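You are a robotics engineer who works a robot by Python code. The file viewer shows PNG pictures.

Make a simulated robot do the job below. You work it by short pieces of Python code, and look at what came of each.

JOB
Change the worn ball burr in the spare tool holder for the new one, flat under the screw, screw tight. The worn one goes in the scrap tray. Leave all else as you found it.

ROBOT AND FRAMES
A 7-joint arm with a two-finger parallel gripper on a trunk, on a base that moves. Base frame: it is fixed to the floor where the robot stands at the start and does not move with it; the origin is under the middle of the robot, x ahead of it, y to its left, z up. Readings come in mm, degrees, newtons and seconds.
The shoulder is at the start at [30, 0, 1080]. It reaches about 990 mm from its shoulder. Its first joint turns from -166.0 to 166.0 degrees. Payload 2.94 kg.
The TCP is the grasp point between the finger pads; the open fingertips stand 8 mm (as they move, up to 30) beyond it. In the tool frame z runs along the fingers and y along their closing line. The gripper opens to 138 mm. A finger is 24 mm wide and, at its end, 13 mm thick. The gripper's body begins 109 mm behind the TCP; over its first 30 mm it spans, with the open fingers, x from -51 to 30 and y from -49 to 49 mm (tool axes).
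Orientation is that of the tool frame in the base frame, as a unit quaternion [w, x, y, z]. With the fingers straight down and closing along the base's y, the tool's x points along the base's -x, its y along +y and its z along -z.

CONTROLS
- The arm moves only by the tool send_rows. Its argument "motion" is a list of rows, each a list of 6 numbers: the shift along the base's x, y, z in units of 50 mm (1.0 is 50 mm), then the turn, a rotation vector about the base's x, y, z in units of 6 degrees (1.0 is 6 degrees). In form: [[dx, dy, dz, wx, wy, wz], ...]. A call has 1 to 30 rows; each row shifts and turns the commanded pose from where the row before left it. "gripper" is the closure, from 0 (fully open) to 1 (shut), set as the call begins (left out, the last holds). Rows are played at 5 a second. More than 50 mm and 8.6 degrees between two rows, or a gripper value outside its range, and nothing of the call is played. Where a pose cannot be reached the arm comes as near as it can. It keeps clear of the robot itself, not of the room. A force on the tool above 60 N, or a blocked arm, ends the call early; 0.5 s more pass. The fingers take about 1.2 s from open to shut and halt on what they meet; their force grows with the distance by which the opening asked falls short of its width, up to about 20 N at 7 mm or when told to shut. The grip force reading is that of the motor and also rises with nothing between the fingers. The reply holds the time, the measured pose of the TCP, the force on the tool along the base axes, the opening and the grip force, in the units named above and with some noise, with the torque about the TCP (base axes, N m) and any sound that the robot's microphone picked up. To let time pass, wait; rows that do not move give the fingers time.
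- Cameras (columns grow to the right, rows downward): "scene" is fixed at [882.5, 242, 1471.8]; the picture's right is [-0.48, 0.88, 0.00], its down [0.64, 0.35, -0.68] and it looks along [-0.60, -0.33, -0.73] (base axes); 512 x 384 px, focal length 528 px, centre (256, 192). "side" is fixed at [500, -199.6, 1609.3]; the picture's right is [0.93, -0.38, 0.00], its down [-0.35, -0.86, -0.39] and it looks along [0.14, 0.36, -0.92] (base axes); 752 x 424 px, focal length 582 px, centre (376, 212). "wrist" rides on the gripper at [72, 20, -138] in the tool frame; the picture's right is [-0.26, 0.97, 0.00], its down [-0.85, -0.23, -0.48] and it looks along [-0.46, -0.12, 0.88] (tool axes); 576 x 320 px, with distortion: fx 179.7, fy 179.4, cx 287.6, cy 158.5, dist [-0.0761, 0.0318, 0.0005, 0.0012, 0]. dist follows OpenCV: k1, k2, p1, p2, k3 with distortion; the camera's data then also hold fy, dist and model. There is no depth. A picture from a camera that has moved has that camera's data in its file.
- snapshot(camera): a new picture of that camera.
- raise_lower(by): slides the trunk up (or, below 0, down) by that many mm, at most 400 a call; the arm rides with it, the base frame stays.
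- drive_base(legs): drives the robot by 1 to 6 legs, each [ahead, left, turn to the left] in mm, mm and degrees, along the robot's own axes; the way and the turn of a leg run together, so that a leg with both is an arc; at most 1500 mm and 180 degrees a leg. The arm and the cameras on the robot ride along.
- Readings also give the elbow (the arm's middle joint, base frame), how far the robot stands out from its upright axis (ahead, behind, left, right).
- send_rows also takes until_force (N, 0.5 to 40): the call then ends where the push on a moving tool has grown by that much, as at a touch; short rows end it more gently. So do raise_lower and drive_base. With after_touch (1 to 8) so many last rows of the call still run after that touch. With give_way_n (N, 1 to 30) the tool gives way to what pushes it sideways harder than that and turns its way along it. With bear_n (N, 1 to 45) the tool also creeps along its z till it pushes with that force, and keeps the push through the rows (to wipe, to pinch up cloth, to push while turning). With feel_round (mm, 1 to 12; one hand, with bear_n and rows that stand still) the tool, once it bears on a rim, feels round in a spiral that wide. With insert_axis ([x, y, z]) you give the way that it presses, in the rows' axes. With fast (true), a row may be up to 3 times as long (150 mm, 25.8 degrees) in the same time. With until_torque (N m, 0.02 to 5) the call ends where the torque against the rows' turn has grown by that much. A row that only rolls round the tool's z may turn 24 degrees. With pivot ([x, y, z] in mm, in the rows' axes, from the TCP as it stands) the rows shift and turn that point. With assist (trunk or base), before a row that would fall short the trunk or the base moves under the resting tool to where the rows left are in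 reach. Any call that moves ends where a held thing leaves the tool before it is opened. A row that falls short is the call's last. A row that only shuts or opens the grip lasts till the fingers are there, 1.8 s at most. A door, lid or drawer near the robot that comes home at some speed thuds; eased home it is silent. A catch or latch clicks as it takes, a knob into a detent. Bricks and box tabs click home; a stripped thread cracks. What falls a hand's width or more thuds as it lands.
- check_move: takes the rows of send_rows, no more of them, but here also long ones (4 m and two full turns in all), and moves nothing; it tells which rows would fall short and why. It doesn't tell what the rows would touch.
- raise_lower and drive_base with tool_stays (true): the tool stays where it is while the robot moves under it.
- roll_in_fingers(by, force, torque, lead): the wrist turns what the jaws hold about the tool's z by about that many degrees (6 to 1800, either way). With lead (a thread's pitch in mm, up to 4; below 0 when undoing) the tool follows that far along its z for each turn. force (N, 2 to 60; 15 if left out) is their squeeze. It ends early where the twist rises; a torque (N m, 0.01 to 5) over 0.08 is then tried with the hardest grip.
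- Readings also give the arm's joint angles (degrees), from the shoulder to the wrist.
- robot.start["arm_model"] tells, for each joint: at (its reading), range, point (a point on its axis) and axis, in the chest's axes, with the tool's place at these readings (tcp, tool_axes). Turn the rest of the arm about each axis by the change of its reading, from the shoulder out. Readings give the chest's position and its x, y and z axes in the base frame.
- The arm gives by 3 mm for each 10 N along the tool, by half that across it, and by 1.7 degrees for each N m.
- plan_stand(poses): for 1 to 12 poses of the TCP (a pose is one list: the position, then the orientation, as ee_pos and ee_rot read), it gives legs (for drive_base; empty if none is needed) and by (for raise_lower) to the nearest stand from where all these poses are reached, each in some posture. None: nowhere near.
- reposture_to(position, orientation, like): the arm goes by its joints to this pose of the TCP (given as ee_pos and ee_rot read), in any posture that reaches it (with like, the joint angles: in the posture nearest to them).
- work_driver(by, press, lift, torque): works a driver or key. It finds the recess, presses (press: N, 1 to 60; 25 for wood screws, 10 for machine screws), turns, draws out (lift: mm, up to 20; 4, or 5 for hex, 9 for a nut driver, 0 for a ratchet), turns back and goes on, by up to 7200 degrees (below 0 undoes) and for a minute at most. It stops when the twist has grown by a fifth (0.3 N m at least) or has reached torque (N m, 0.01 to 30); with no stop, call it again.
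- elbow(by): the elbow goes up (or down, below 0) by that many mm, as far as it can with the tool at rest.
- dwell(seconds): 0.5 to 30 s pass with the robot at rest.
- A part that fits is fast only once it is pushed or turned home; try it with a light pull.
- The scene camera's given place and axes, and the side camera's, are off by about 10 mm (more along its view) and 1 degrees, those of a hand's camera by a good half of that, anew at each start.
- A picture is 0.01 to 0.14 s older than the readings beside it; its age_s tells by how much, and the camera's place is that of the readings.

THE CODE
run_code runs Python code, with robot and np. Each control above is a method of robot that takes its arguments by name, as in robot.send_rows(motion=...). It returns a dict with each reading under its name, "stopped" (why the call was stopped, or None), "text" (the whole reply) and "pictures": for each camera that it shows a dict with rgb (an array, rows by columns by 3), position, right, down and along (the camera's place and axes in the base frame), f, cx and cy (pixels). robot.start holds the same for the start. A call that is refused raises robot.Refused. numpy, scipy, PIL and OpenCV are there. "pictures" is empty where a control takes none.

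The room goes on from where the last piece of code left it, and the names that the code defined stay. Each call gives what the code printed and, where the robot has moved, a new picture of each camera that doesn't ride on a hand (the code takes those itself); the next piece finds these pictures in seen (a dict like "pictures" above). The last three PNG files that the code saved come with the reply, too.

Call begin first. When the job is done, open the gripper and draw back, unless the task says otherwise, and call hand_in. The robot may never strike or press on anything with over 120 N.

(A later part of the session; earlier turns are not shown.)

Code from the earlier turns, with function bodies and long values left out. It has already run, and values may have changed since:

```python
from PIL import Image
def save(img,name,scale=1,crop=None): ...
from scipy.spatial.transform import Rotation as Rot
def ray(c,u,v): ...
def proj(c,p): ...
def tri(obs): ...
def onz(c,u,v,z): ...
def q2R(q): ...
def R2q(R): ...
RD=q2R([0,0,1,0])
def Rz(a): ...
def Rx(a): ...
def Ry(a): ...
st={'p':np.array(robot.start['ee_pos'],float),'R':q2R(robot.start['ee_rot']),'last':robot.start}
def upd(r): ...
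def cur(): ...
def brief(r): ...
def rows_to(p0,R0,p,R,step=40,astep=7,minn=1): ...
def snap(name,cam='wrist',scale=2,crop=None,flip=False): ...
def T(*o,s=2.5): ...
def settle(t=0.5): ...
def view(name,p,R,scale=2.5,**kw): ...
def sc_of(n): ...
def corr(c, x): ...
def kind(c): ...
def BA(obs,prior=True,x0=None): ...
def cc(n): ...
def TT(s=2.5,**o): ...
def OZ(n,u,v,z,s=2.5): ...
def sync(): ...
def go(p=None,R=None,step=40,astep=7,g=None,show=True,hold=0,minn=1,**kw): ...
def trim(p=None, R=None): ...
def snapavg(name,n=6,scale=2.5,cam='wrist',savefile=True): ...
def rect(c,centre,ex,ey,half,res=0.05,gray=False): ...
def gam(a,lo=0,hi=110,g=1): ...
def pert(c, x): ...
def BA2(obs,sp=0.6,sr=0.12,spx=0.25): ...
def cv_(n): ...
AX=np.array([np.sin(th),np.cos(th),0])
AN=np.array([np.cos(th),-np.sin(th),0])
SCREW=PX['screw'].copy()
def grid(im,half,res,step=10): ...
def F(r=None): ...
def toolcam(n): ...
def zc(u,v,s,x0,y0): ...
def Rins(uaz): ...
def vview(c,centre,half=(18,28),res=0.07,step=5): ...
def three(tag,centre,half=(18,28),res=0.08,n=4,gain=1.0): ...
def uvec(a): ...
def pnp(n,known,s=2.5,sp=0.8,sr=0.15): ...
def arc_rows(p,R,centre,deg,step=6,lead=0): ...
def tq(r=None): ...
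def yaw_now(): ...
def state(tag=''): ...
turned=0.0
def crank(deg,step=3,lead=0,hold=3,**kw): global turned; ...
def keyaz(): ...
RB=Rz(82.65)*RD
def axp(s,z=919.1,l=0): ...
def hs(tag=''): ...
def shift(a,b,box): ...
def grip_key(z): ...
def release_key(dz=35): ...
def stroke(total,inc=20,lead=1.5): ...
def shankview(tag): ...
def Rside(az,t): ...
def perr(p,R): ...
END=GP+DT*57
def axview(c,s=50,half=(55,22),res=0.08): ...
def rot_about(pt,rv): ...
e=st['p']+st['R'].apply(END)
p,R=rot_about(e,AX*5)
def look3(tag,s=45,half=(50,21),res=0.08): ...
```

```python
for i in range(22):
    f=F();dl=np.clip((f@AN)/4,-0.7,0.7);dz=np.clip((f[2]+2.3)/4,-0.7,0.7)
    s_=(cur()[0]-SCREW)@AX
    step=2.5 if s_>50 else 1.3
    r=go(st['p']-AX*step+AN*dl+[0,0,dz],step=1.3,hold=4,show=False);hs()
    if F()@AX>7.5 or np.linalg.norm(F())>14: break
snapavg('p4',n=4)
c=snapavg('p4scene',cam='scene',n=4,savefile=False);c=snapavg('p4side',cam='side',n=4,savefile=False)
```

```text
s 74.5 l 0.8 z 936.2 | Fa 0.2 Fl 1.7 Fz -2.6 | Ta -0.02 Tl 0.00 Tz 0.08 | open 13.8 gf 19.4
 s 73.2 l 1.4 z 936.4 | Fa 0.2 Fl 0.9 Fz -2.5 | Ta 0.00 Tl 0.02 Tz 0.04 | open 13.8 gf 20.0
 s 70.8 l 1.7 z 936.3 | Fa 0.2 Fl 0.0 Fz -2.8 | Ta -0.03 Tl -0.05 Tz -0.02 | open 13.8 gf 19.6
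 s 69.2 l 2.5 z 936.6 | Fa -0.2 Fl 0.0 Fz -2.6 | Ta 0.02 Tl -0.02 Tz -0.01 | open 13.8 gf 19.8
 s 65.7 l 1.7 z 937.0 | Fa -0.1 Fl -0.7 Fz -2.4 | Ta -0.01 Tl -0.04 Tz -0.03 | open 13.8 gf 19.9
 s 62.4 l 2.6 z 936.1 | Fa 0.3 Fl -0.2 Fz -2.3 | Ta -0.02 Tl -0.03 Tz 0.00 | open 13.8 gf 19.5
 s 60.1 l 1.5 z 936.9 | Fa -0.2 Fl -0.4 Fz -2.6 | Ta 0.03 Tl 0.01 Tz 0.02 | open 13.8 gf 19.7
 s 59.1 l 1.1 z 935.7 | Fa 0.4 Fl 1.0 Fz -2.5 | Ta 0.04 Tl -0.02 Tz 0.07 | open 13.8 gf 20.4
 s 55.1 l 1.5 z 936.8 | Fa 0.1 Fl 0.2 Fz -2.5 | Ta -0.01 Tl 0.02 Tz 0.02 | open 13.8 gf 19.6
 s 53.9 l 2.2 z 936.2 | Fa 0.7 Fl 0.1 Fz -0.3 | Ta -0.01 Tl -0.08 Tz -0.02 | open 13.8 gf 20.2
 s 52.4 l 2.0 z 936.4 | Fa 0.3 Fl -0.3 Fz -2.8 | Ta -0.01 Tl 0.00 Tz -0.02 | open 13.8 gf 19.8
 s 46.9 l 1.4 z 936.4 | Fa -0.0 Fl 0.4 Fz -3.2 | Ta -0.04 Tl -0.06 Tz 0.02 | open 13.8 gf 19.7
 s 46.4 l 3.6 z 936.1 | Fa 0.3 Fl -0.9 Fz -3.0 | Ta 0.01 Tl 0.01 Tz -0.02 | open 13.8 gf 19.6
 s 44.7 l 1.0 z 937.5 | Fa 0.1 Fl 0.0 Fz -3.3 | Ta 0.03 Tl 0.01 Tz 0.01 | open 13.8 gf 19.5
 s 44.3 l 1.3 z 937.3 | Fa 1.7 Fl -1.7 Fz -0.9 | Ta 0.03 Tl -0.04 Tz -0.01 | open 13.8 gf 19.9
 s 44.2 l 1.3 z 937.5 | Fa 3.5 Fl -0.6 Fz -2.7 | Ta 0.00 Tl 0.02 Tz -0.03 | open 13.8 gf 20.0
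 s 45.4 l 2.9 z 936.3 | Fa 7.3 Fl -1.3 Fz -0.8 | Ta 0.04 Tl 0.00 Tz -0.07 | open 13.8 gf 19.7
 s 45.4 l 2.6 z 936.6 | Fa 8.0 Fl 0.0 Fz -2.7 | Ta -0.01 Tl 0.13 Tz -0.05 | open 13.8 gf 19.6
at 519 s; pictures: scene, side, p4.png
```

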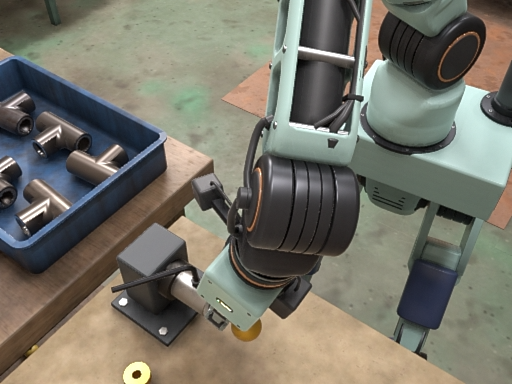

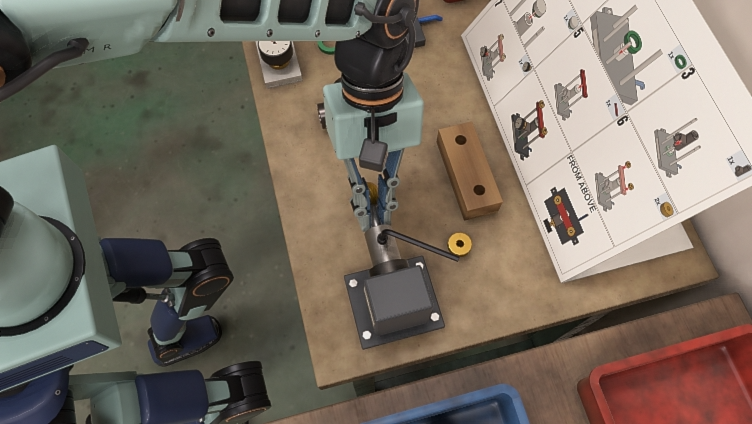

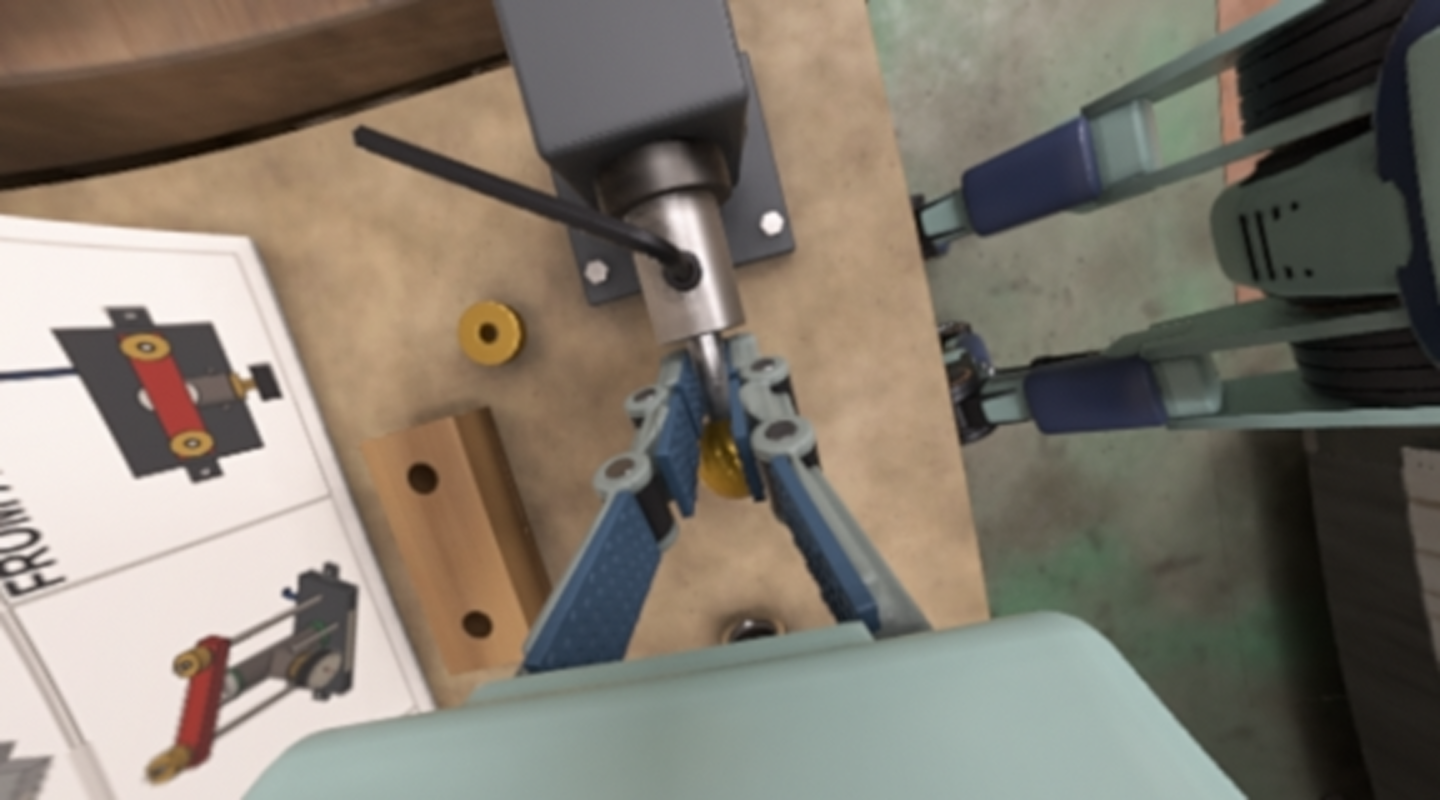

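```python
r=go(st['p']+AX*2.8,step=1.4,hold=4,show=False);hs()
r=go(g=0.87,hold=3,show=False);hs()
r=go(g=0.76,hold=3,show=False);hs()
sync()
zt=st['R'].apply([0,0,1])
r=go(st['p']-zt*45,step=3,until_force=3,show=False);hs()
r=go(axp(40,1035),RB,step=12,astep=5,show=False)
KA=-41.5
pc=SCREW+uvec(KA)*60
view('q1',[pc[0],pc[1],1035],Rz(KA+180)*RD,step=20)
snapavg('q1scene',cam='scene',n=5,savefile=False);snapavg('q1side',cam='side',n=5,savefile=False)
ims=[np.hstack([axview(cc(n),55,(45,22),0.13)[0] for n in pair]) for pair in [('scene0','side0'),('q1scene','q1side')]]
Image.fromarray(np.vstack(ims)).save('r1.png')
```

```text
s 45.3 l 1.3 z 937.6 | Fa 4.4 Fl 1.0 Fz -3.2 | Ta -0.04 Tl 0.16 Tz 0.02 | open 13.8 gf 19.7
 s 45.3 l 1.4 z 937.6 | Fa 0.2 Fl -0.3 Fz -0.8 | Ta 0.02 Tl 0.01 Tz 0.01 | open 17.9 gf 0.1
 s 45.3 l 1.4 z 937.6 | Fa -0.2 Fl -0.0 Fz 0.1 | Ta -0.02 Tl 0.01 Tz 0.02 | open 33.0 gf 0.1
 s 58.5 l 4.6 z 978.6 | Fa -0.3 Fl 1.0 Fz 0.1 | Ta 0.03 Tl -0.00 Tz 0.00 | open 33.0 gf 0.1
q1 [639.1, -13.6, 1034.5] [0.0, 0.934, -0.358, 0.002] [58.3, 27.6, 52.6, 93.6, -23.1, 70.2, -139.3]
at 531 s; pictures: scene, side, q1.png, r1.png
```

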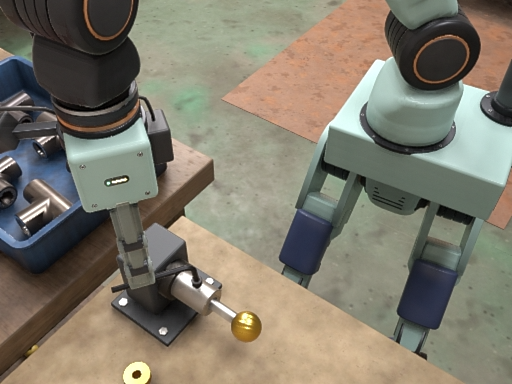

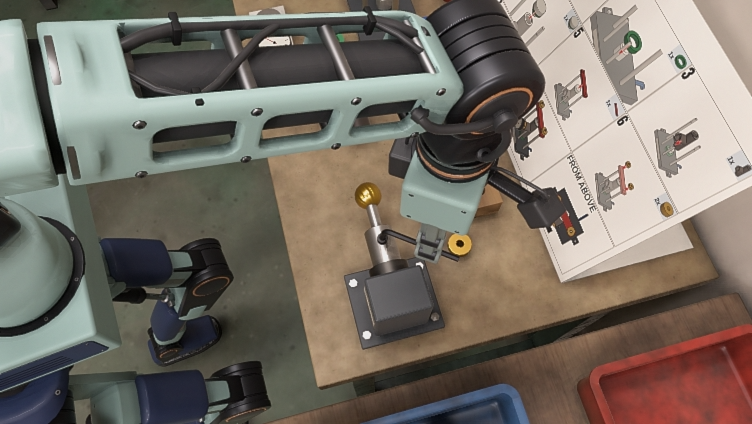

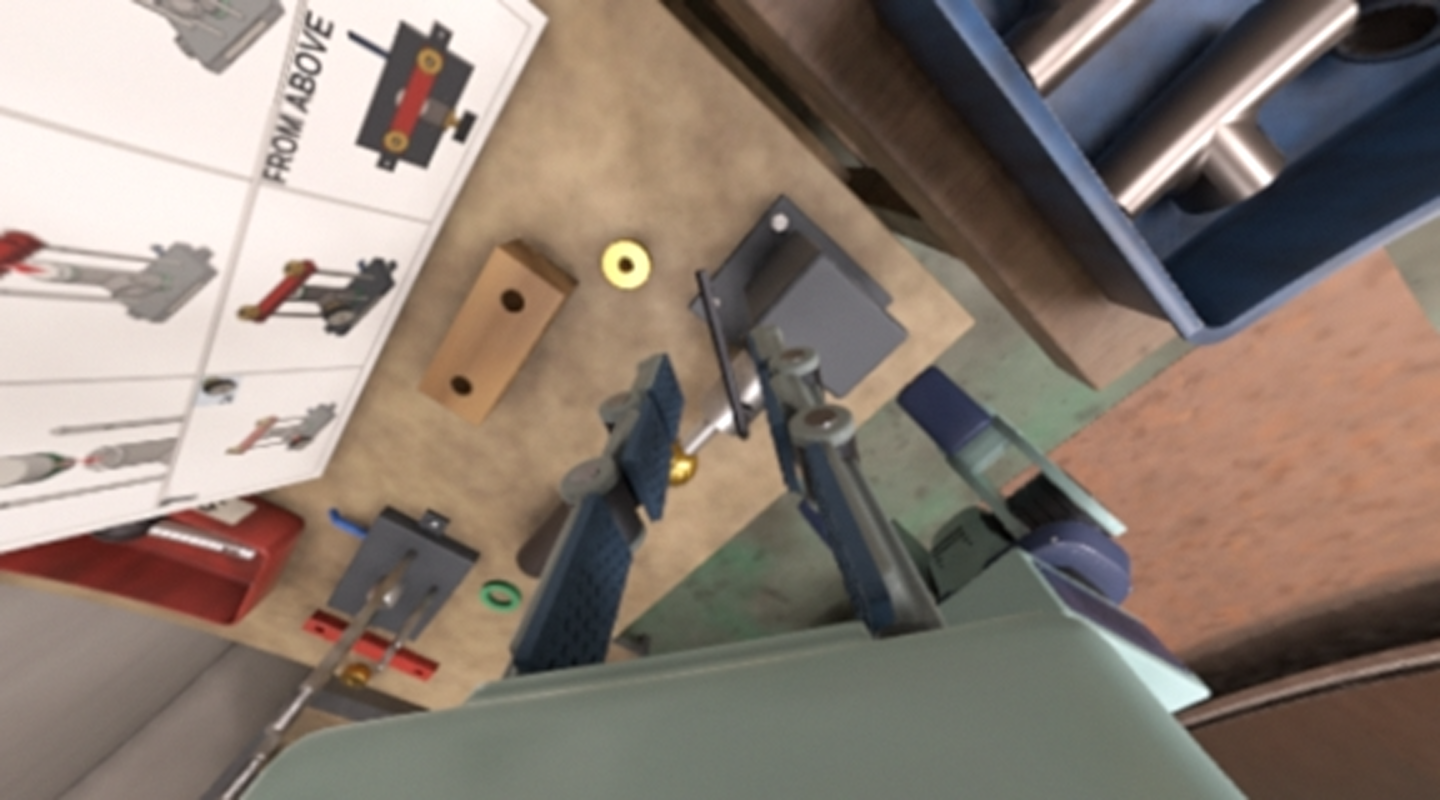

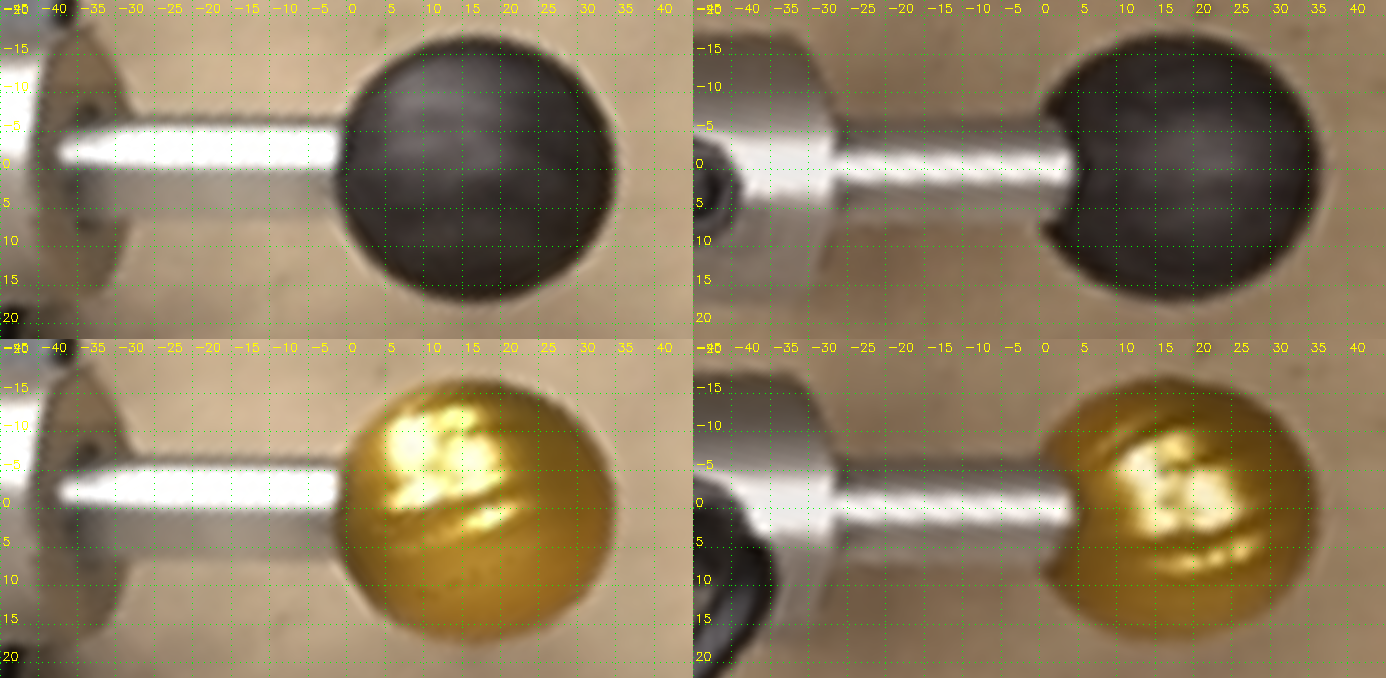

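```python
ok=grip_key(995)
if ok: ok=stroke(-280)
print(ok)
snapavg('q2',n=2)
```

```text
grip az -42.7 yaw 138.1 r 60.7 z 993.5 | Fr -0.1 Ft 0.3 Fz -0.0 | Tr -0.01 Tt 0.01 Tz -0.06 | tq -0.04 | open 5.9 gf 19.2 J7 -138
788.0 az -62.1 yaw 118.2 r 60.3 z 994.5 | Fr -0.4 Ft 2.3 Fz -0.2 | Tr 0.09 Tt -0.02 Tz -0.07 | tq 0.07 | open 5.9 gf 19.1 J7 -122
768.0 az -80.9 yaw 98.4 r 59.3 z 993.6 | Fr -2.3 Ft 1.1 Fz 0.2 | Tr 0.03 Tt -0.02 Tz -0.01 | tq 0.06 | open 5.9 gf 18.5 J7 -107
748.0 az -102.9 yaw 78.2 r 59.0 z 993.8 | Fr -3.2 Ft 1.7 Fz -0.1 | Tr 0.05 Tt -0.02 Tz -0.05 | tq 0.05 | open 5.9 gf 19.1 J7 -90
728.0 az -122.1 yaw 58.3 r 60.1 z 994.5 | Fr -2.7 Ft 2.2 Fz 0.1 | Tr 0.03 Tt 0.04 Tz -0.06 | tq 0.07 | open 5.9 gf 18.9 J7 -73
708.0 az -140.8 yaw 38.3 r 58.3 z 992.2 | Fr -2.8 Ft 0.4 Fz 0.4 | Tr -0.01 Tt -0.02 Tz 0.01 | tq 0.04 | open 5.9 gf 19.5 J7 -55
688.0 az -161.7 yaw 18.5 r 59.3 z 993.3 | Fr -4.2 Ft 1.1 Fz -0.4 | Tr 0.05 Tt 0.03 Tz -0.02 | tq 0.05 | open 5.9 gf 18.5 J7 -35
668.0 az 178.2 yaw -1.9 r 59.4 z 994.2 | Fr -3.4 Ft 1.8 Fz -0.0 | Tr 0.09 Tt 0.10 Tz -0.01 | tq 0.10 | open 5.9 gf 18.8 J7 -13
648.0 az 159.1 yaw -21.8 r 58.1 z 994.1 | Fr -0.6 Ft 0.6 Fz 0.3 | Tr 0.01 Tt -0.01 Tz 0.01 | tq 0.04 | open 5.9 gf 19.2 J7 10
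628.0 az 138.6 yaw -41.6 r 57.7 z 994.9 | Fr 0.0 Ft 0.7 Fz 0.2 | Tr 0.03 Tt -0.04 Tz -0.01 | tq 0.03 | open 5.9 gf 19.6 J7 33
608.0 az 117.9 yaw -61.2 r 57.5 z 994.0 | Fr -0.2 Ft 1.0 Fz -0.1 | Tr 0.05 Tt -0.06 Tz 0.00 | tq 0.06 | open 5.9 gf 19.1 J7 56
588.0 az 97.2 yaw -81.7 r 57.8 z 994.5 | Fr 1.4 Ft 1.4 Fz 0.1 | Tr 0.09 Tt -0.14 Tz -0.04 | tq 0.04 | open 5.9 gf 18.6 J7 79
568.0 az 77.3 yaw -101.6 r 59.0 z 994.6 | Fr 1.3 Ft 1.0 Fz -0.1 | Tr 0.06 Tt -0.19 Tz 0.02 | tq 0.08 | open 5.9 gf 19.1 J7 99
548.0 az 58.5 yaw -121.4 r 58.6 z 994.4 | Fr 0.5 Ft 0.4 Fz 0.5 | Tr 0.04 Tt -0.06 Tz -0.01 | tq 0.02 | open 5.9 gf 19.3 J7 118
528.0 az 37.3 yaw -141.6 r 58.8 z 994.9 | Fr -0.8 Ft 0.6 Fz -0.1 | Tr 0.06 Tt -0.16 Tz 0.02 | tq 0.05 | open 5.9 gf 19.0 J7 136
True
at 561 s; pictures: scene, side, q2.png
```

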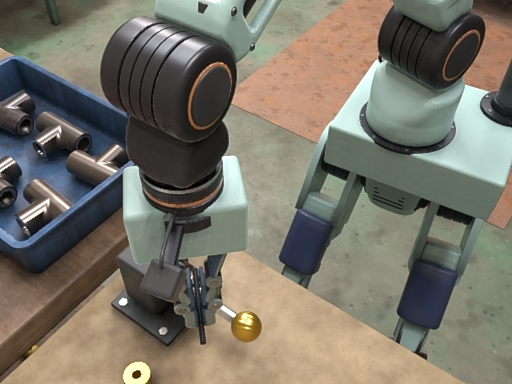

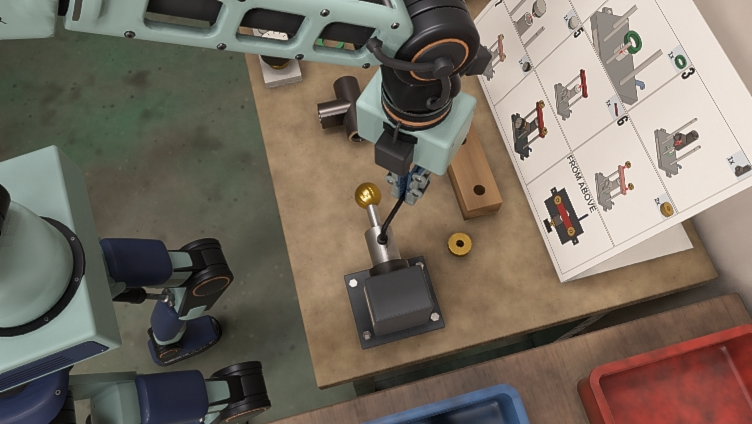

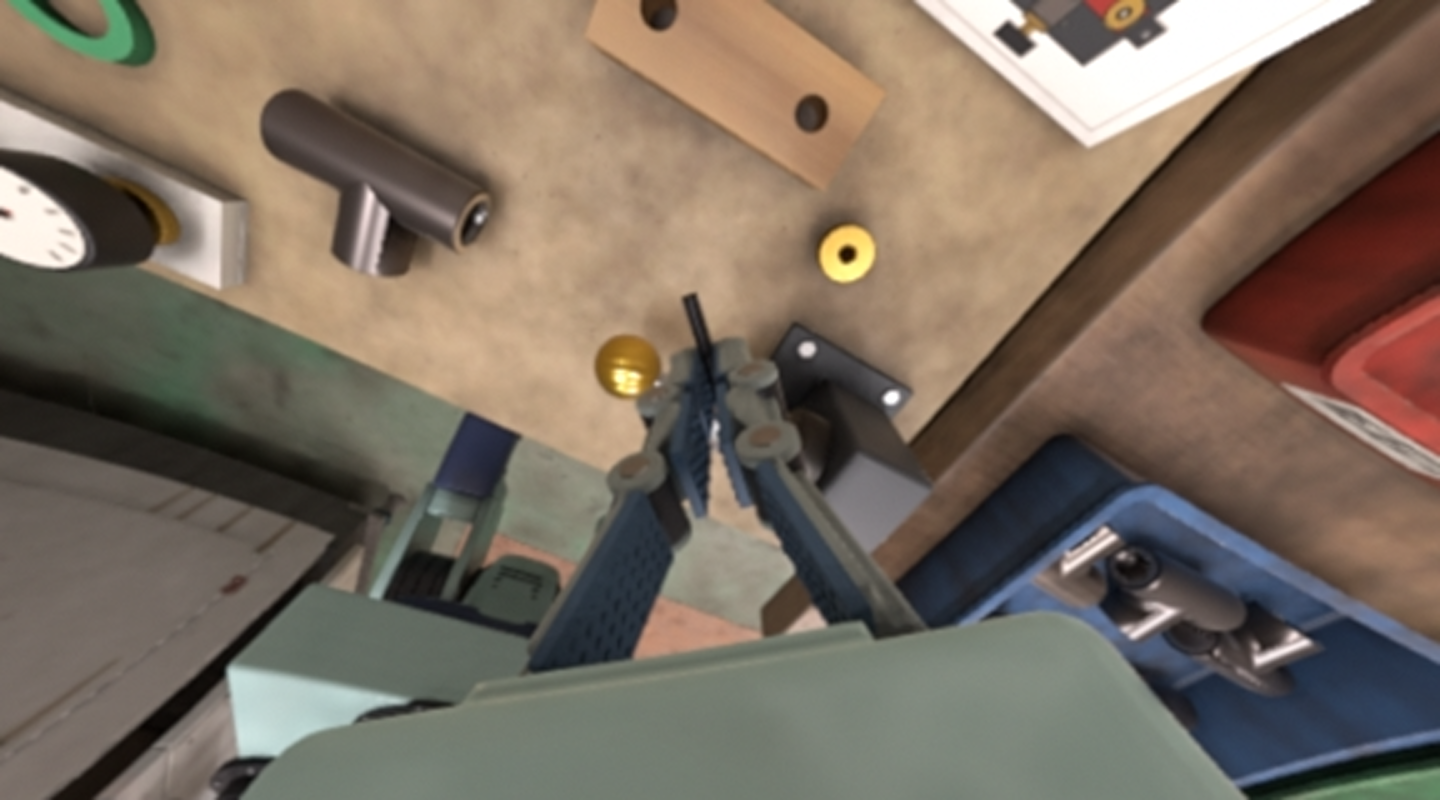

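```python
def seat(fz=2.0,n=6):
    for i in range(n):
        if F()[2]>fz: break
        go(st['p']+[0,0,-0.7],hold=4,show=False)
    state('seat')
def stroke(total,inc=20,lead=1.5,lim=0.35):
    done=0
    while abs(done)<abs(total)-1e-6:
        d=np.sign(total)*min(inc,abs(total)-abs(done))
        r=crank(d,4,lead=lead,hold=3);done+=d;state('%.1f'%turned)
        if abs(tq())>lim or r['stopped'] or np.linalg.norm(F())>14 or abs(r['joint angles'][6])>163: return False
        u=uvec(keyaz());fr=F()@u;dp=np.zeros(3)
        if abs(fr)>3: dp+=u*np.clip(fr/5,-1,1)
        if F()[2]<0.8: dp[2]-=0.5
        if F()[2]>5: dp[2]+=0.5
        if dp.any(): go(st['p']+dp,show=False)
    return True
def regrip(z,sgn=1):
    ka=keyaz();y=yaw_now();release_key()
    for a in [60,120,180]: go(None,Rz(y+sgn*a)*RD,astep=8,show=False)
    pc=SCREW+uvec(ka)*59.5
    go([pc[0],pc[1],st['p'][2]],show=False)
    return grip_key(z)
seat()
ok=regrip(992.5)
if ok: seat(1.5,4);ok=stroke(-180)
print(ok)
snapavg('q3',n=2)
```

```text
seat az 37.5 yaw -141.6 r 59.0 z 994.7 | Fr 0.0 Ft 0.2 Fz 4.1 | Tr -0.02 Tt 0.15 Tz 0.04 | tq 0.05 | open 5.9 gf 19.2 J7 136
grip az 36.6 yaw 38.4 r 57.1 z 989.2 | Fr -0.2 Ft 0.2 Fz 0.1 | Tr 0.03 Tt 0.00 Tz -0.01 | tq 0.00 | open 5.5 gf 18.7 J7 -32
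seat az 36.7 yaw 38.5 r 57.4 z 988.8 | Fr -1.6 Ft 0.2 Fz 2.2 | Tr 0.02 Tt 0.18 Tz -0.02 | tq -0.01 | open 5.5 gf 19.0 J7 -31
508.0 az 18.3 yaw 18.3 r 59.2 z 988.4 | Fr -0.6 Ft -0.6 Fz 3.1 | Tr 0.00 Tt 0.10 Tz 0.11 | tq 0.07 | open 5.5 gf 19.0 J7 -15
488.0 az -2.9 yaw -1.5 r 59.0 z 988.7 | Fr 0.2 Ft -1.5 Fz 3.0 | Tr 0.02 Tt 0.05 Tz 0.11 | tq 0.02 | open 5.5 gf 18.9 J7 0
468.0 az -21.5 yaw -21.7 r 59.3 z 988.5 | Fr 2.6 Ft 0.0 Fz 3.1 | Tr 0.04 Tt 0.01 Tz 0.05 | tq 0.05 | open 5.5 gf 19.3 J7 16
448.0 az -41.1 yaw -41.7 r 59.3 z 987.4 | Fr 3.1 Ft -0.0 Fz 1.9 | Tr 0.04 Tt -0.11 Tz 0.06 | tq 0.06 | open 5.5 gf 19.3 J7 32
428.0 az -62.1 yaw -61.7 r 58.9 z 988.9 | Fr 4.1 Ft 1.0 Fz 3.5 | Tr -0.01 Tt -0.03 Tz 0.09 | tq 0.15 | open 5.5 gf 18.8 J7 48
408.0 az -81.7 yaw -81.6 r 59.6 z 989.4 | Fr 3.9 Ft 1.0 Fz 0.9 | Tr 0.05 Tt -0.16 Tz 0.02 | tq 0.08 | open 5.5 gf 19.0 J7 64
388.0 az -101.9 yaw -101.9 r 59.8 z 987.7 | Fr 1.6 Ft 1.1 Fz 2.5 | Tr 0.08 Tt -0.09 Tz -0.01 | tq 0.06 | open 5.5 gf 18.6 J7 81
368.0 az -121.7 yaw -121.7 r 59.7 z 989.1 | Fr 3.8 Ft 1.5 Fz 2.8 | Tr 0.03 Tt -0.12 Tz -0.01 | tq 0.08 | open 5.5 gf 19.0 J7 100
348.0 az -141.8 yaw -141.9 r 58.5 z 988.8 | Fr 1.2 Ft 1.8 Fz 2.4 | Tr 0.06 Tt 0.01 Tz -0.03 | tq 0.08 | open 5.5 gf 18.6 J7 120
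True
at 599 s; pictures: scene, side, q3.png
```

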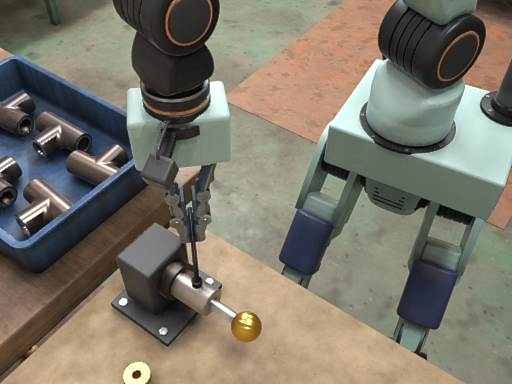

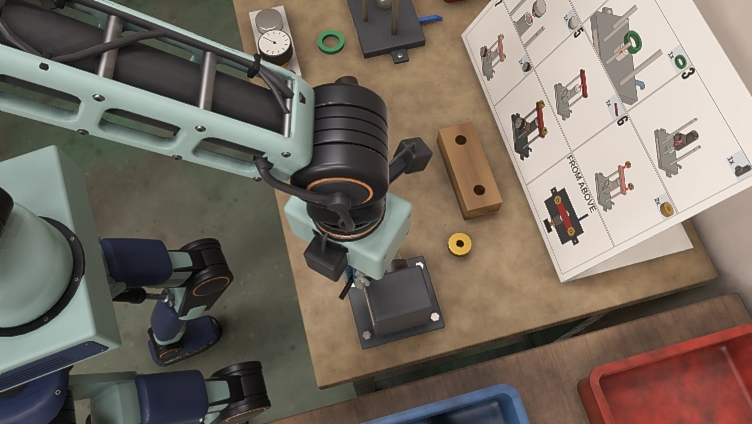

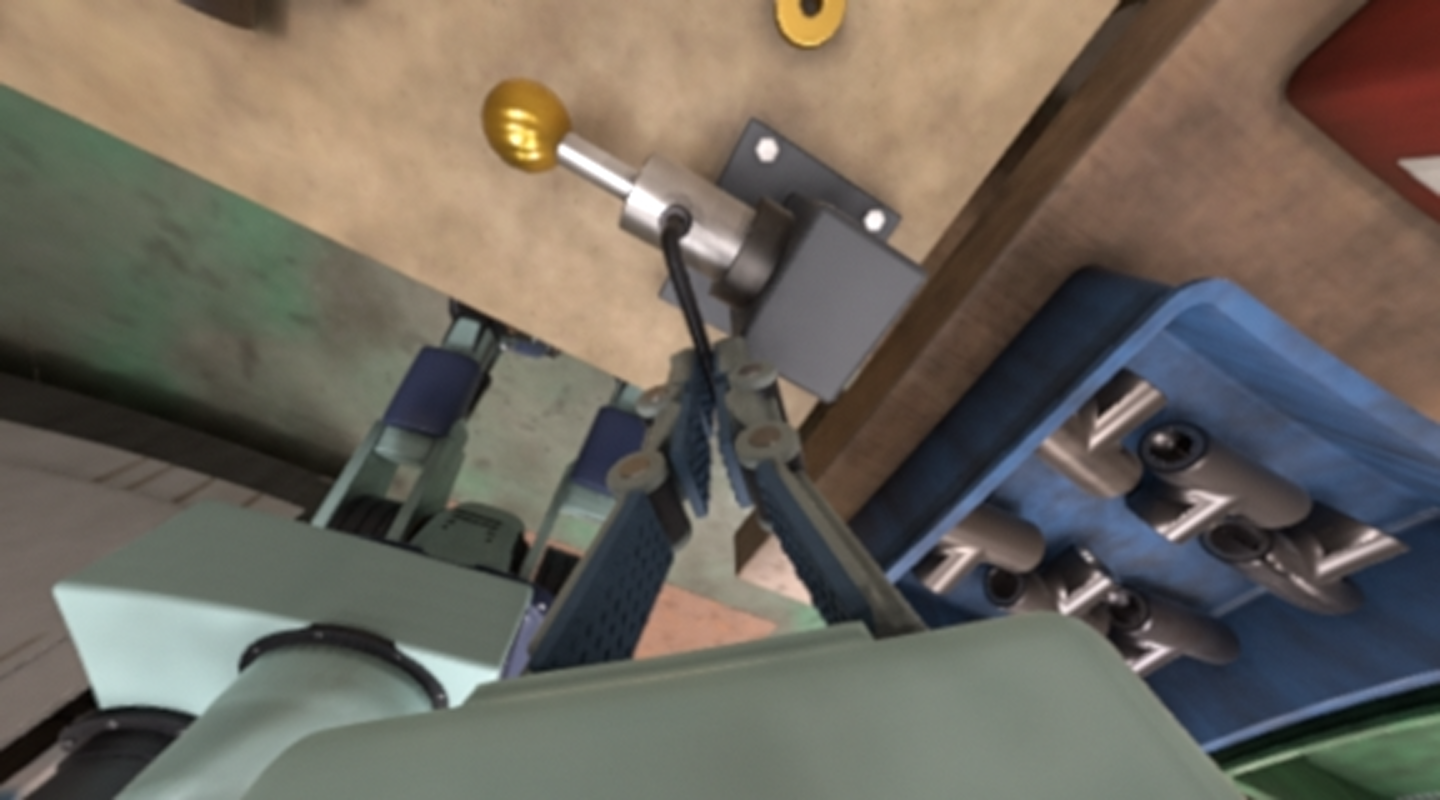

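```python
def regrip(z,sgn=1,rr=59.5):
    ka=yaw_now()
    if abs((ka-keyaz()+180)%360-180)>90: ka+=180
    ka=(ka+180)%360-180
    y=yaw_now();release_key()
    sync()
    for a in [60,120,180]: go(None,Rz(y+sgn*a)*RD,astep=8,show=False)
    sync()
    pc=SCREW+uvec(ka)*rr
    go([pc[0],pc[1],st['p'][2]],show=False)
    return grip_key(z)
ok=regrip(991.5)
if ok: seat(1.5,4);ok=stroke(-180)
print(ok)
snapavg('q4',n=2)
```

```text
grip az -141.0 yaw 38.6 r 59.7 z 991.7 | Fr -0.4 Ft 0.3 Fz 0.1 | Tr 0.00 Tt 0.00 Tz 0.01 | tq 0.03 | open 6.0 gf 18.8 J7 -57
seat az -141.0 yaw 38.6 r 59.7 z 991.5 | Fr 1.3 Ft -0.1 Fz 2.0 | Tr -0.02 Tt 0.08 Tz 0.01 | tq 0.01 | open 6.0 gf 18.6 J7 -57
328.0 az -161.1 yaw 18.2 r 58.4 z 990.5 | Fr -1.8 Ft 1.4 Fz 2.6 | Tr 0.02 Tt 0.08 Tz -0.03 | tq 0.05 | open 5.7 gf 19.0 J7 -36
308.0 az 178.0 yaw -1.5 r 59.7 z 989.1 | Fr -3.1 Ft 1.1 Fz 2.2 | Tr 0.07 Tt 0.12 Tz 0.03 | tq 0.10 | open 5.7 gf 19.0 J7 -14
288.0 az 158.0 yaw -21.7 r 59.0 z 991.0 | Fr -3.8 Ft 1.0 Fz 1.2 | Tr 0.03 Tt 0.15 Tz 0.03 | tq 0.09 | open 5.7 gf 19.1 J7 9
268.0 az 137.6 yaw -41.6 r 58.8 z 990.7 | Fr -0.8 Ft -1.4 Fz 0.6 | Tr -0.03 Tt -0.01 Tz 0.17 | tq 0.09 | open 5.8 gf 18.6 J7 32
248.0 az 118.3 yaw -61.5 r 59.5 z 989.0 | Fr -1.7 Ft -2.3 Fz 2.0 | Tr -0.09 Tt 0.07 Tz 0.22 | tq 0.08 | open 5.8 gf 18.9 J7 55
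228.0 az 99.1 yaw -81.2 r 58.7 z 990.5 | Fr -1.0 Ft -2.3 Fz 2.8 | Tr -0.04 Tt 0.12 Tz 0.18 | tq 0.05 | open 5.8 gf 18.4 J7 76
208.0 az 80.0 yaw -101.0 r 59.1 z 991.4 | Fr -0.1 Ft -3.1 Fz 1.2 | Tr -0.11 Tt -0.05 Tz 0.26 | tq 0.08 | open 5.8 gf 19.2 J7 96
188.0 az 58.9 yaw -121.3 r 59.1 z 990.6 | Fr 1.5 Ft -3.1 Fz 2.6 | Tr -0.07 Tt 0.02 Tz 0.26 | tq 0.07 | open 5.8 gf 18.7 J7 116
168.0 az 39.0 yaw -141.3 r 59.8 z 991.1 | Fr 3.9 Ft -1.7 Fz 1.4 | Tr -0.01 Tt -0.15 Tz 0.12 | tq 0.02 | open 5.8 gf 18.8 J7 134
True
at 633 s; pictures: scene, side, q4.png
```

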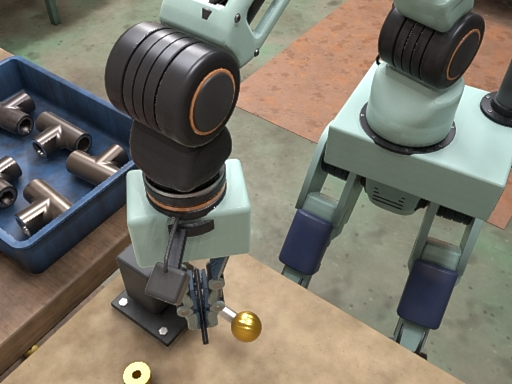

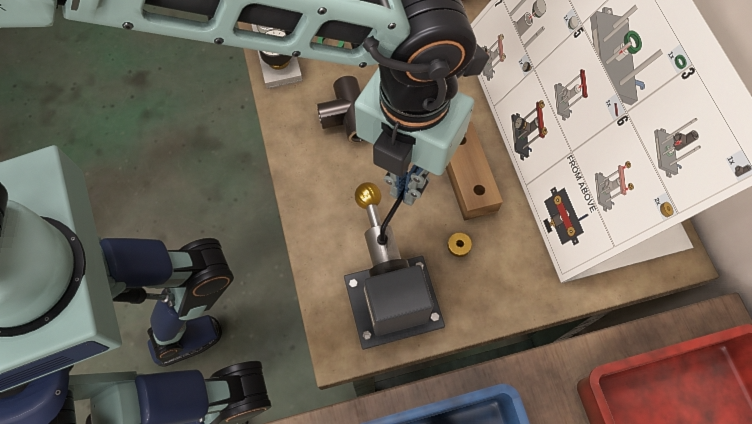

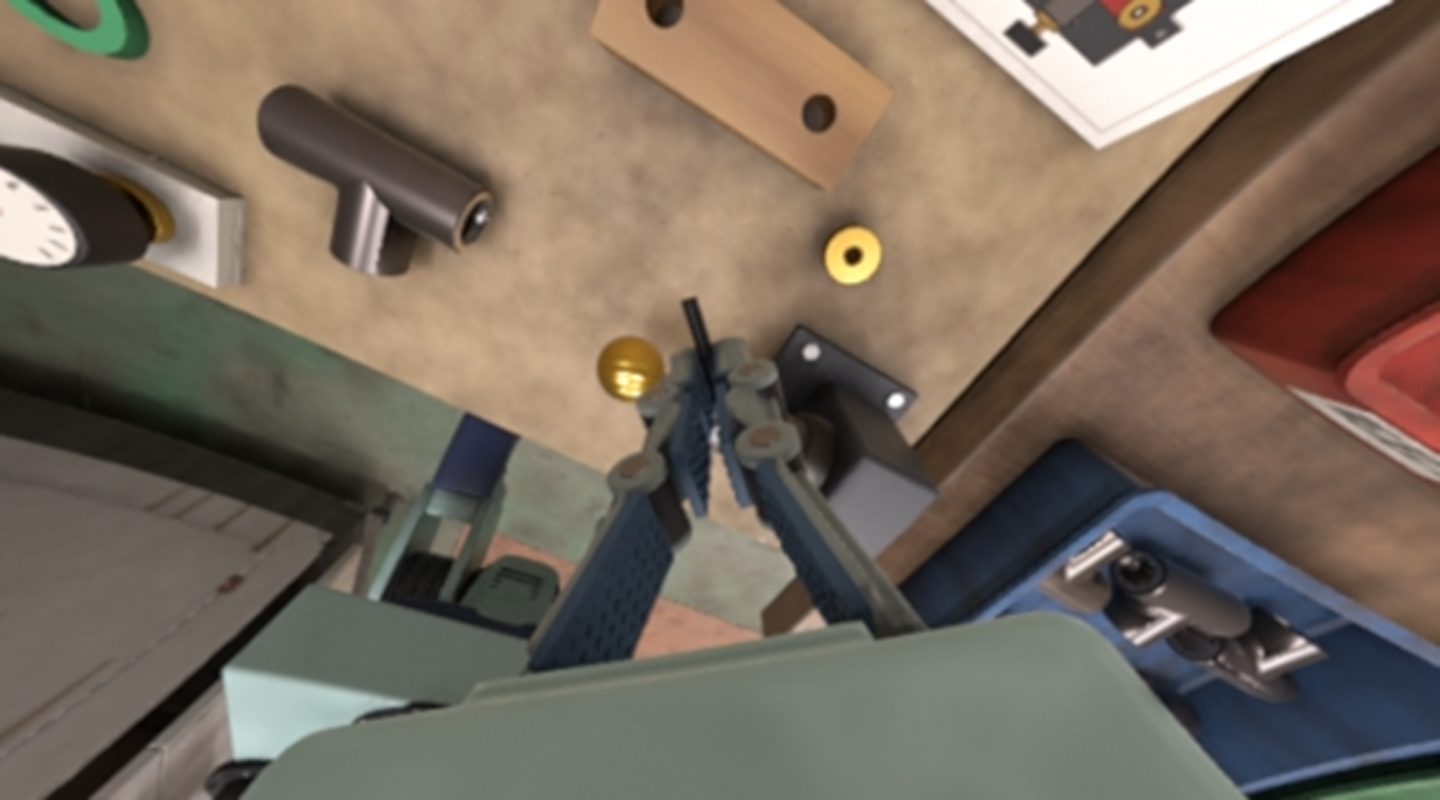

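```python
ok=regrip(991)
if ok: seat(1.5,4);ok=stroke(-120,inc=15,lim=0.25)
print(ok)
snapavg('q5',n=2);snapavg('q5scene',cam='scene',n=4,savefile=False)
```

```text
grip az 39.3 yaw 38.9 r 60.4 z 990.1 | Fr -0.3 Ft -0.0 Fz -0.0 | Tr -0.00 Tt -0.05 Tz 0.02 | tq 0.02 | open 6.3 gf 19.1 J7 -36
seat az 39.3 yaw 38.9 r 60.5 z 990.0 | Fr 0.1 Ft 0.1 Fz 1.9 | Tr 0.06 Tt 0.07 Tz 0.03 | tq 0.04 | open 6.3 gf 19.7 J7 -36
153.0 az 23.8 yaw 23.9 r 60.6 z 990.4 | Fr 2.2 Ft 1.0 Fz 2.8 | Tr 0.06 Tt -0.02 Tz 0.02 | tq 0.08 | open 6.3 gf 19.2 J7 -23
138.0 az 9.3 yaw 9.2 r 60.6 z 990.9 | Fr 0.5 Ft 0.7 Fz 2.4 | Tr 0.01 Tt 0.05 Tz 0.02 | tq 0.06 | open 6.3 gf 19.1 J7 -11
123.0 az -4.8 yaw -6.1 r 60.7 z 989.0 | Fr -0.9 Ft 1.2 Fz 2.6 | Tr 0.01 Tt 0.14 Tz -0.01 | tq 0.06 | open 6.3 gf 18.7 J7 1
108.0 az -21.3 yaw -20.9 r 61.3 z 989.1 | Fr -1.1 Ft 0.4 Fz 1.4 | Tr 0.02 Tt 0.07 Tz 0.03 | tq 0.05 | open 6.3 gf 19.2 J7 12
93.0 az -35.9 yaw -36.2 r 60.9 z 990.5 | Fr 1.6 Ft -0.2 Fz 2.9 | Tr -0.03 Tt 0.02 Tz 0.05 | tq 0.04 | open 6.3 gf 18.9 J7 25
78.0 az -50.0 yaw -51.2 r 60.9 z 990.6 | Fr 1.5 Ft 0.6 Fz 2.5 | Tr 0.05 Tt -0.00 Tz 0.03 | tq 0.07 | open 6.3 gf 19.0 J7 37
63.0 az -65.2 yaw -66.2 r 60.3 z 990.0 | Fr 0.3 Ft 0.7 Fz 0.6 | Tr 0.05 Tt -0.02 Tz 0.05 | tq 0.09 | open 6.3 gf 19.0 J7 49
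48.0 az -80.5 yaw -81.1 r 61.0 z 989.5 | Fr -0.5 Ft 1.0 Fz 3.2 | Tr 0.02 Tt 0.12 Tz 0.06 | tq 0.12 | open 6.3 gf 19.4 J7 62
True
at 663 s; pictures: scene, side, q5.png
```

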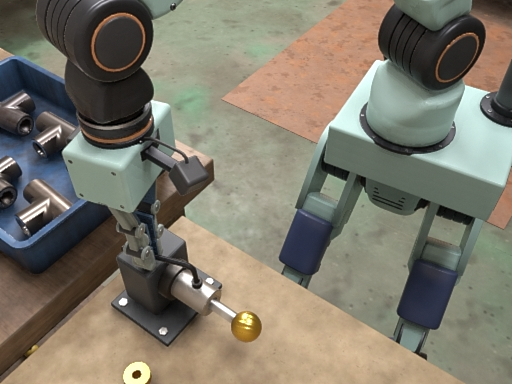

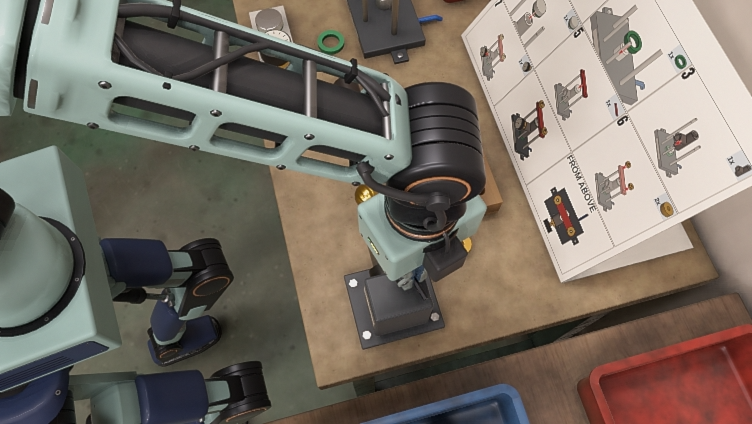

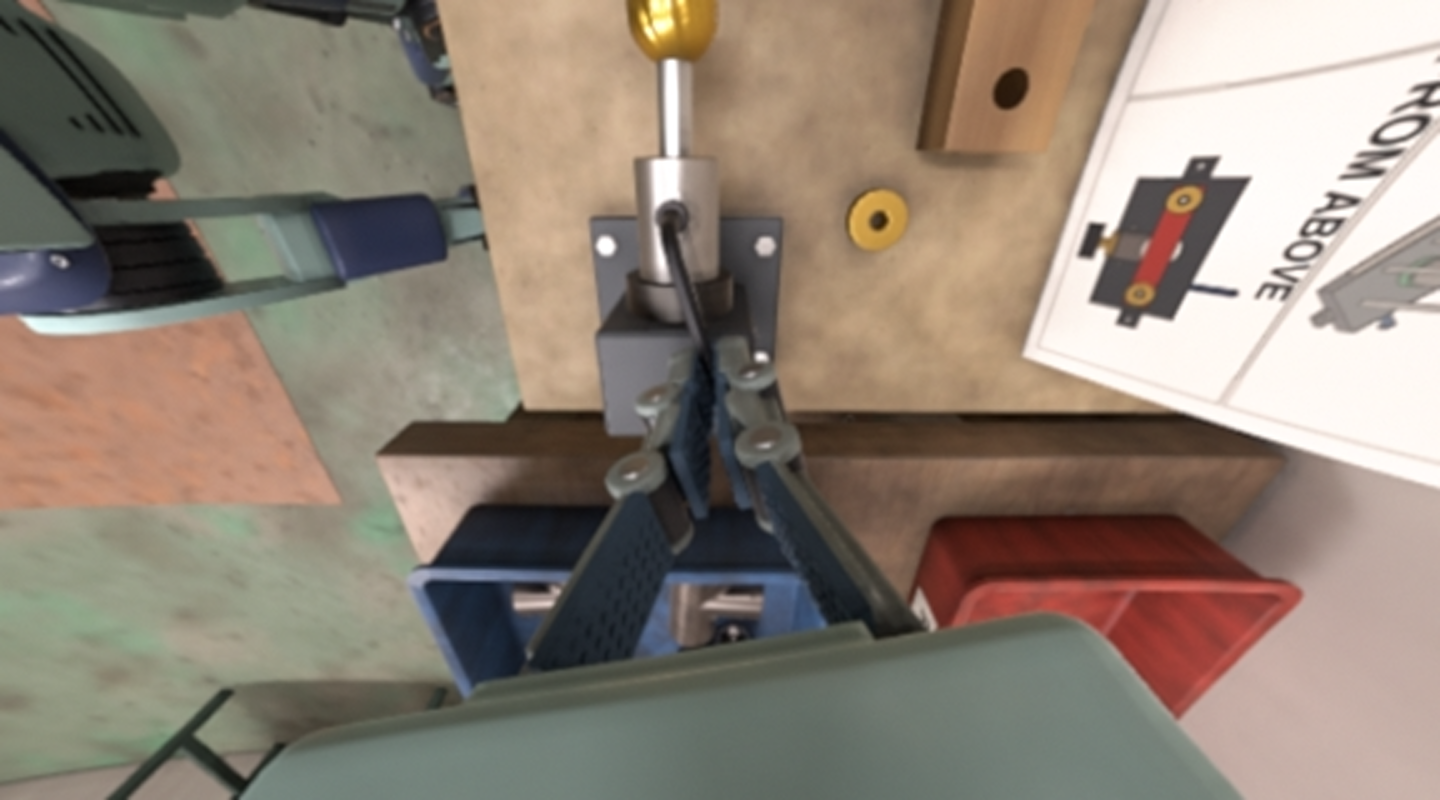

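```python
curve=[]
for i in range(22):
    r=crank(-3,1.5,lead=1.3,hold=3);state('%.1f'%turned);curve.append((yaw_now(),tq()))
    if tq()>0.7 or r['stopped'] or np.linalg.norm(F())>20: break
snapavg('q6',n=2)
```

```text
45.0 az -82.6 yaw -83.8 r 60.6 z 990.0 | Fr -0.1 Ft 1.1 Fz 2.9 | Tr 0.04 Tt 0.10 Tz -0.05 | tq 0.02 | open 6.3 gf 18.9 J7 64
42.0 az -86.2 yaw -86.9 r 60.1 z 988.8 | Fr 0.6 Ft 1.9 Fz 2.8 | Tr 0.06 Tt 0.11 Tz -0.05 | tq 0.07 | open 6.3 gf 18.6 J7 66
39.0 az -89.2 yaw -90.0 r 60.5 z 988.9 | Fr -0.6 Ft 0.9 Fz 2.6 | Tr -0.01 Tt 0.05 Tz 0.03 | tq 0.08 | open 6.3 gf 18.8 J7 69
36.0 az -92.2 yaw -93.1 r 61.1 z 989.1 | Fr -0.4 Ft 2.0 Fz 0.2 | Tr 0.09 Tt -0.05 Tz -0.06 | tq 0.07 | open 6.3 gf 19.1 J7 72
33.0 az -95.1 yaw -95.9 r 61.1 z 990.0 | Fr -0.2 Ft 1.5 Fz 1.5 | Tr 0.00 Tt 0.09 Tz 0.04 | tq 0.13 | open 6.3 gf 18.9 J7 74
30.0 az -98.8 yaw -98.9 r 61.5 z 989.6 | Fr -1.2 Ft 1.7 Fz -0.0 | Tr 0.04 Tt -0.00 Tz -0.07 | tq 0.03 | open 6.3 gf 19.7 J7 77
27.0 az -101.6 yaw -102.0 r 59.6 z 989.3 | Fr -1.0 Ft 2.3 Fz 2.8 | Tr 0.03 Tt 0.13 Tz -0.02 | tq 0.12 | open 6.3 gf 18.9 J7 80
24.0 az -104.4 yaw -104.8 r 61.1 z 989.5 | Fr -1.5 Ft 2.5 Fz 2.3 | Tr 0.04 Tt 0.04 Tz 0.03 | tq 0.18 | open 6.3 gf 18.9 J7 82
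21.0 az -107.4 yaw -108.0 r 60.9 z 989.9 | Fr -2.6 Ft 2.3 Fz 2.4 | Tr -0.04 Tt 0.05 Tz 0.10 | tq 0.24 | open 6.3 gf 19.1 J7 86
18.0 az -110.1 yaw -110.8 r 61.0 z 989.0 | Fr -1.7 Ft 2.4 Fz 2.3 | Tr 0.08 Tt -0.13 Tz 0.16 | tq 0.30 | open 6.3 gf 18.7 J7 88
15.0 az -112.5 yaw -113.7 r 61.0 z 989.9 | Fr -1.6 Ft 3.7 Fz 0.7 | Tr 0.09 Tt -0.18 Tz 0.09 | tq 0.31 | open 6.3 gf 19.0 J7 91
12.0 az -115.7 yaw -116.7 r 59.9 z 990.5 | Fr -2.4 Ft 2.4 Fz 2.1 | Tr 0.09 Tt -0.09 Tz 0.22 | tq 0.36 | open 6.3 gf 18.9 J7 94
9.0 az -118.5 yaw -119.6 r 60.0 z 989.3 | Fr -3.1 Ft 4.1 Fz 0.5 | Tr 0.11 Tt -0.17 Tz 0.20 | tq 0.45 | open 6.3 gf 19.1 J7 97
6.0 az -121.7 yaw -122.6 r 59.7 z 990.5 | Fr -4.0 Ft 4.8 Fz 2.5 | Tr 0.10 Tt -0.10 Tz 0.23 | tq 0.52 | open 6.3 gf 18.8 J7 100
3.0 az -124.1 yaw -125.5 r 59.7 z 990.3 | Fr -2.9 Ft 5.6 Fz 3.9 | Tr 0.09 Tt -0.10 Tz 0.28 | tq 0.61 | open 6.3 gf 19.0 J7 103
0.0 az -126.3 yaw -128.3 r 60.3 z 990.7 | Fr -2.6 Ft 5.2 Fz 4.1 | Tr 0.08 Tt -0.18 Tz 0.28 | tq 0.59 | open 6.3 gf 18.9 J7 105
-3.0 az -130.2 yaw -131.6 r 59.8 z 991.6 | Fr -3.8 Ft 4.8 Fz 4.8 | Tr 0.14 Tt -0.15 Tz 0.32 | tq 0.61 | open 6.3 gf 19.1 J7 108
-6.0 az -132.1 yaw -134.4 r 59.1 z 990.7 | Fr -3.4 Ft 6.5 Fz 4.7 | Tr 0.15 Tt -0.11 Tz 0.47 | tq 0.85 | open 6.2 gf 19.3 J7 111
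at 683 s; pictures: scene, side, q6.png
```

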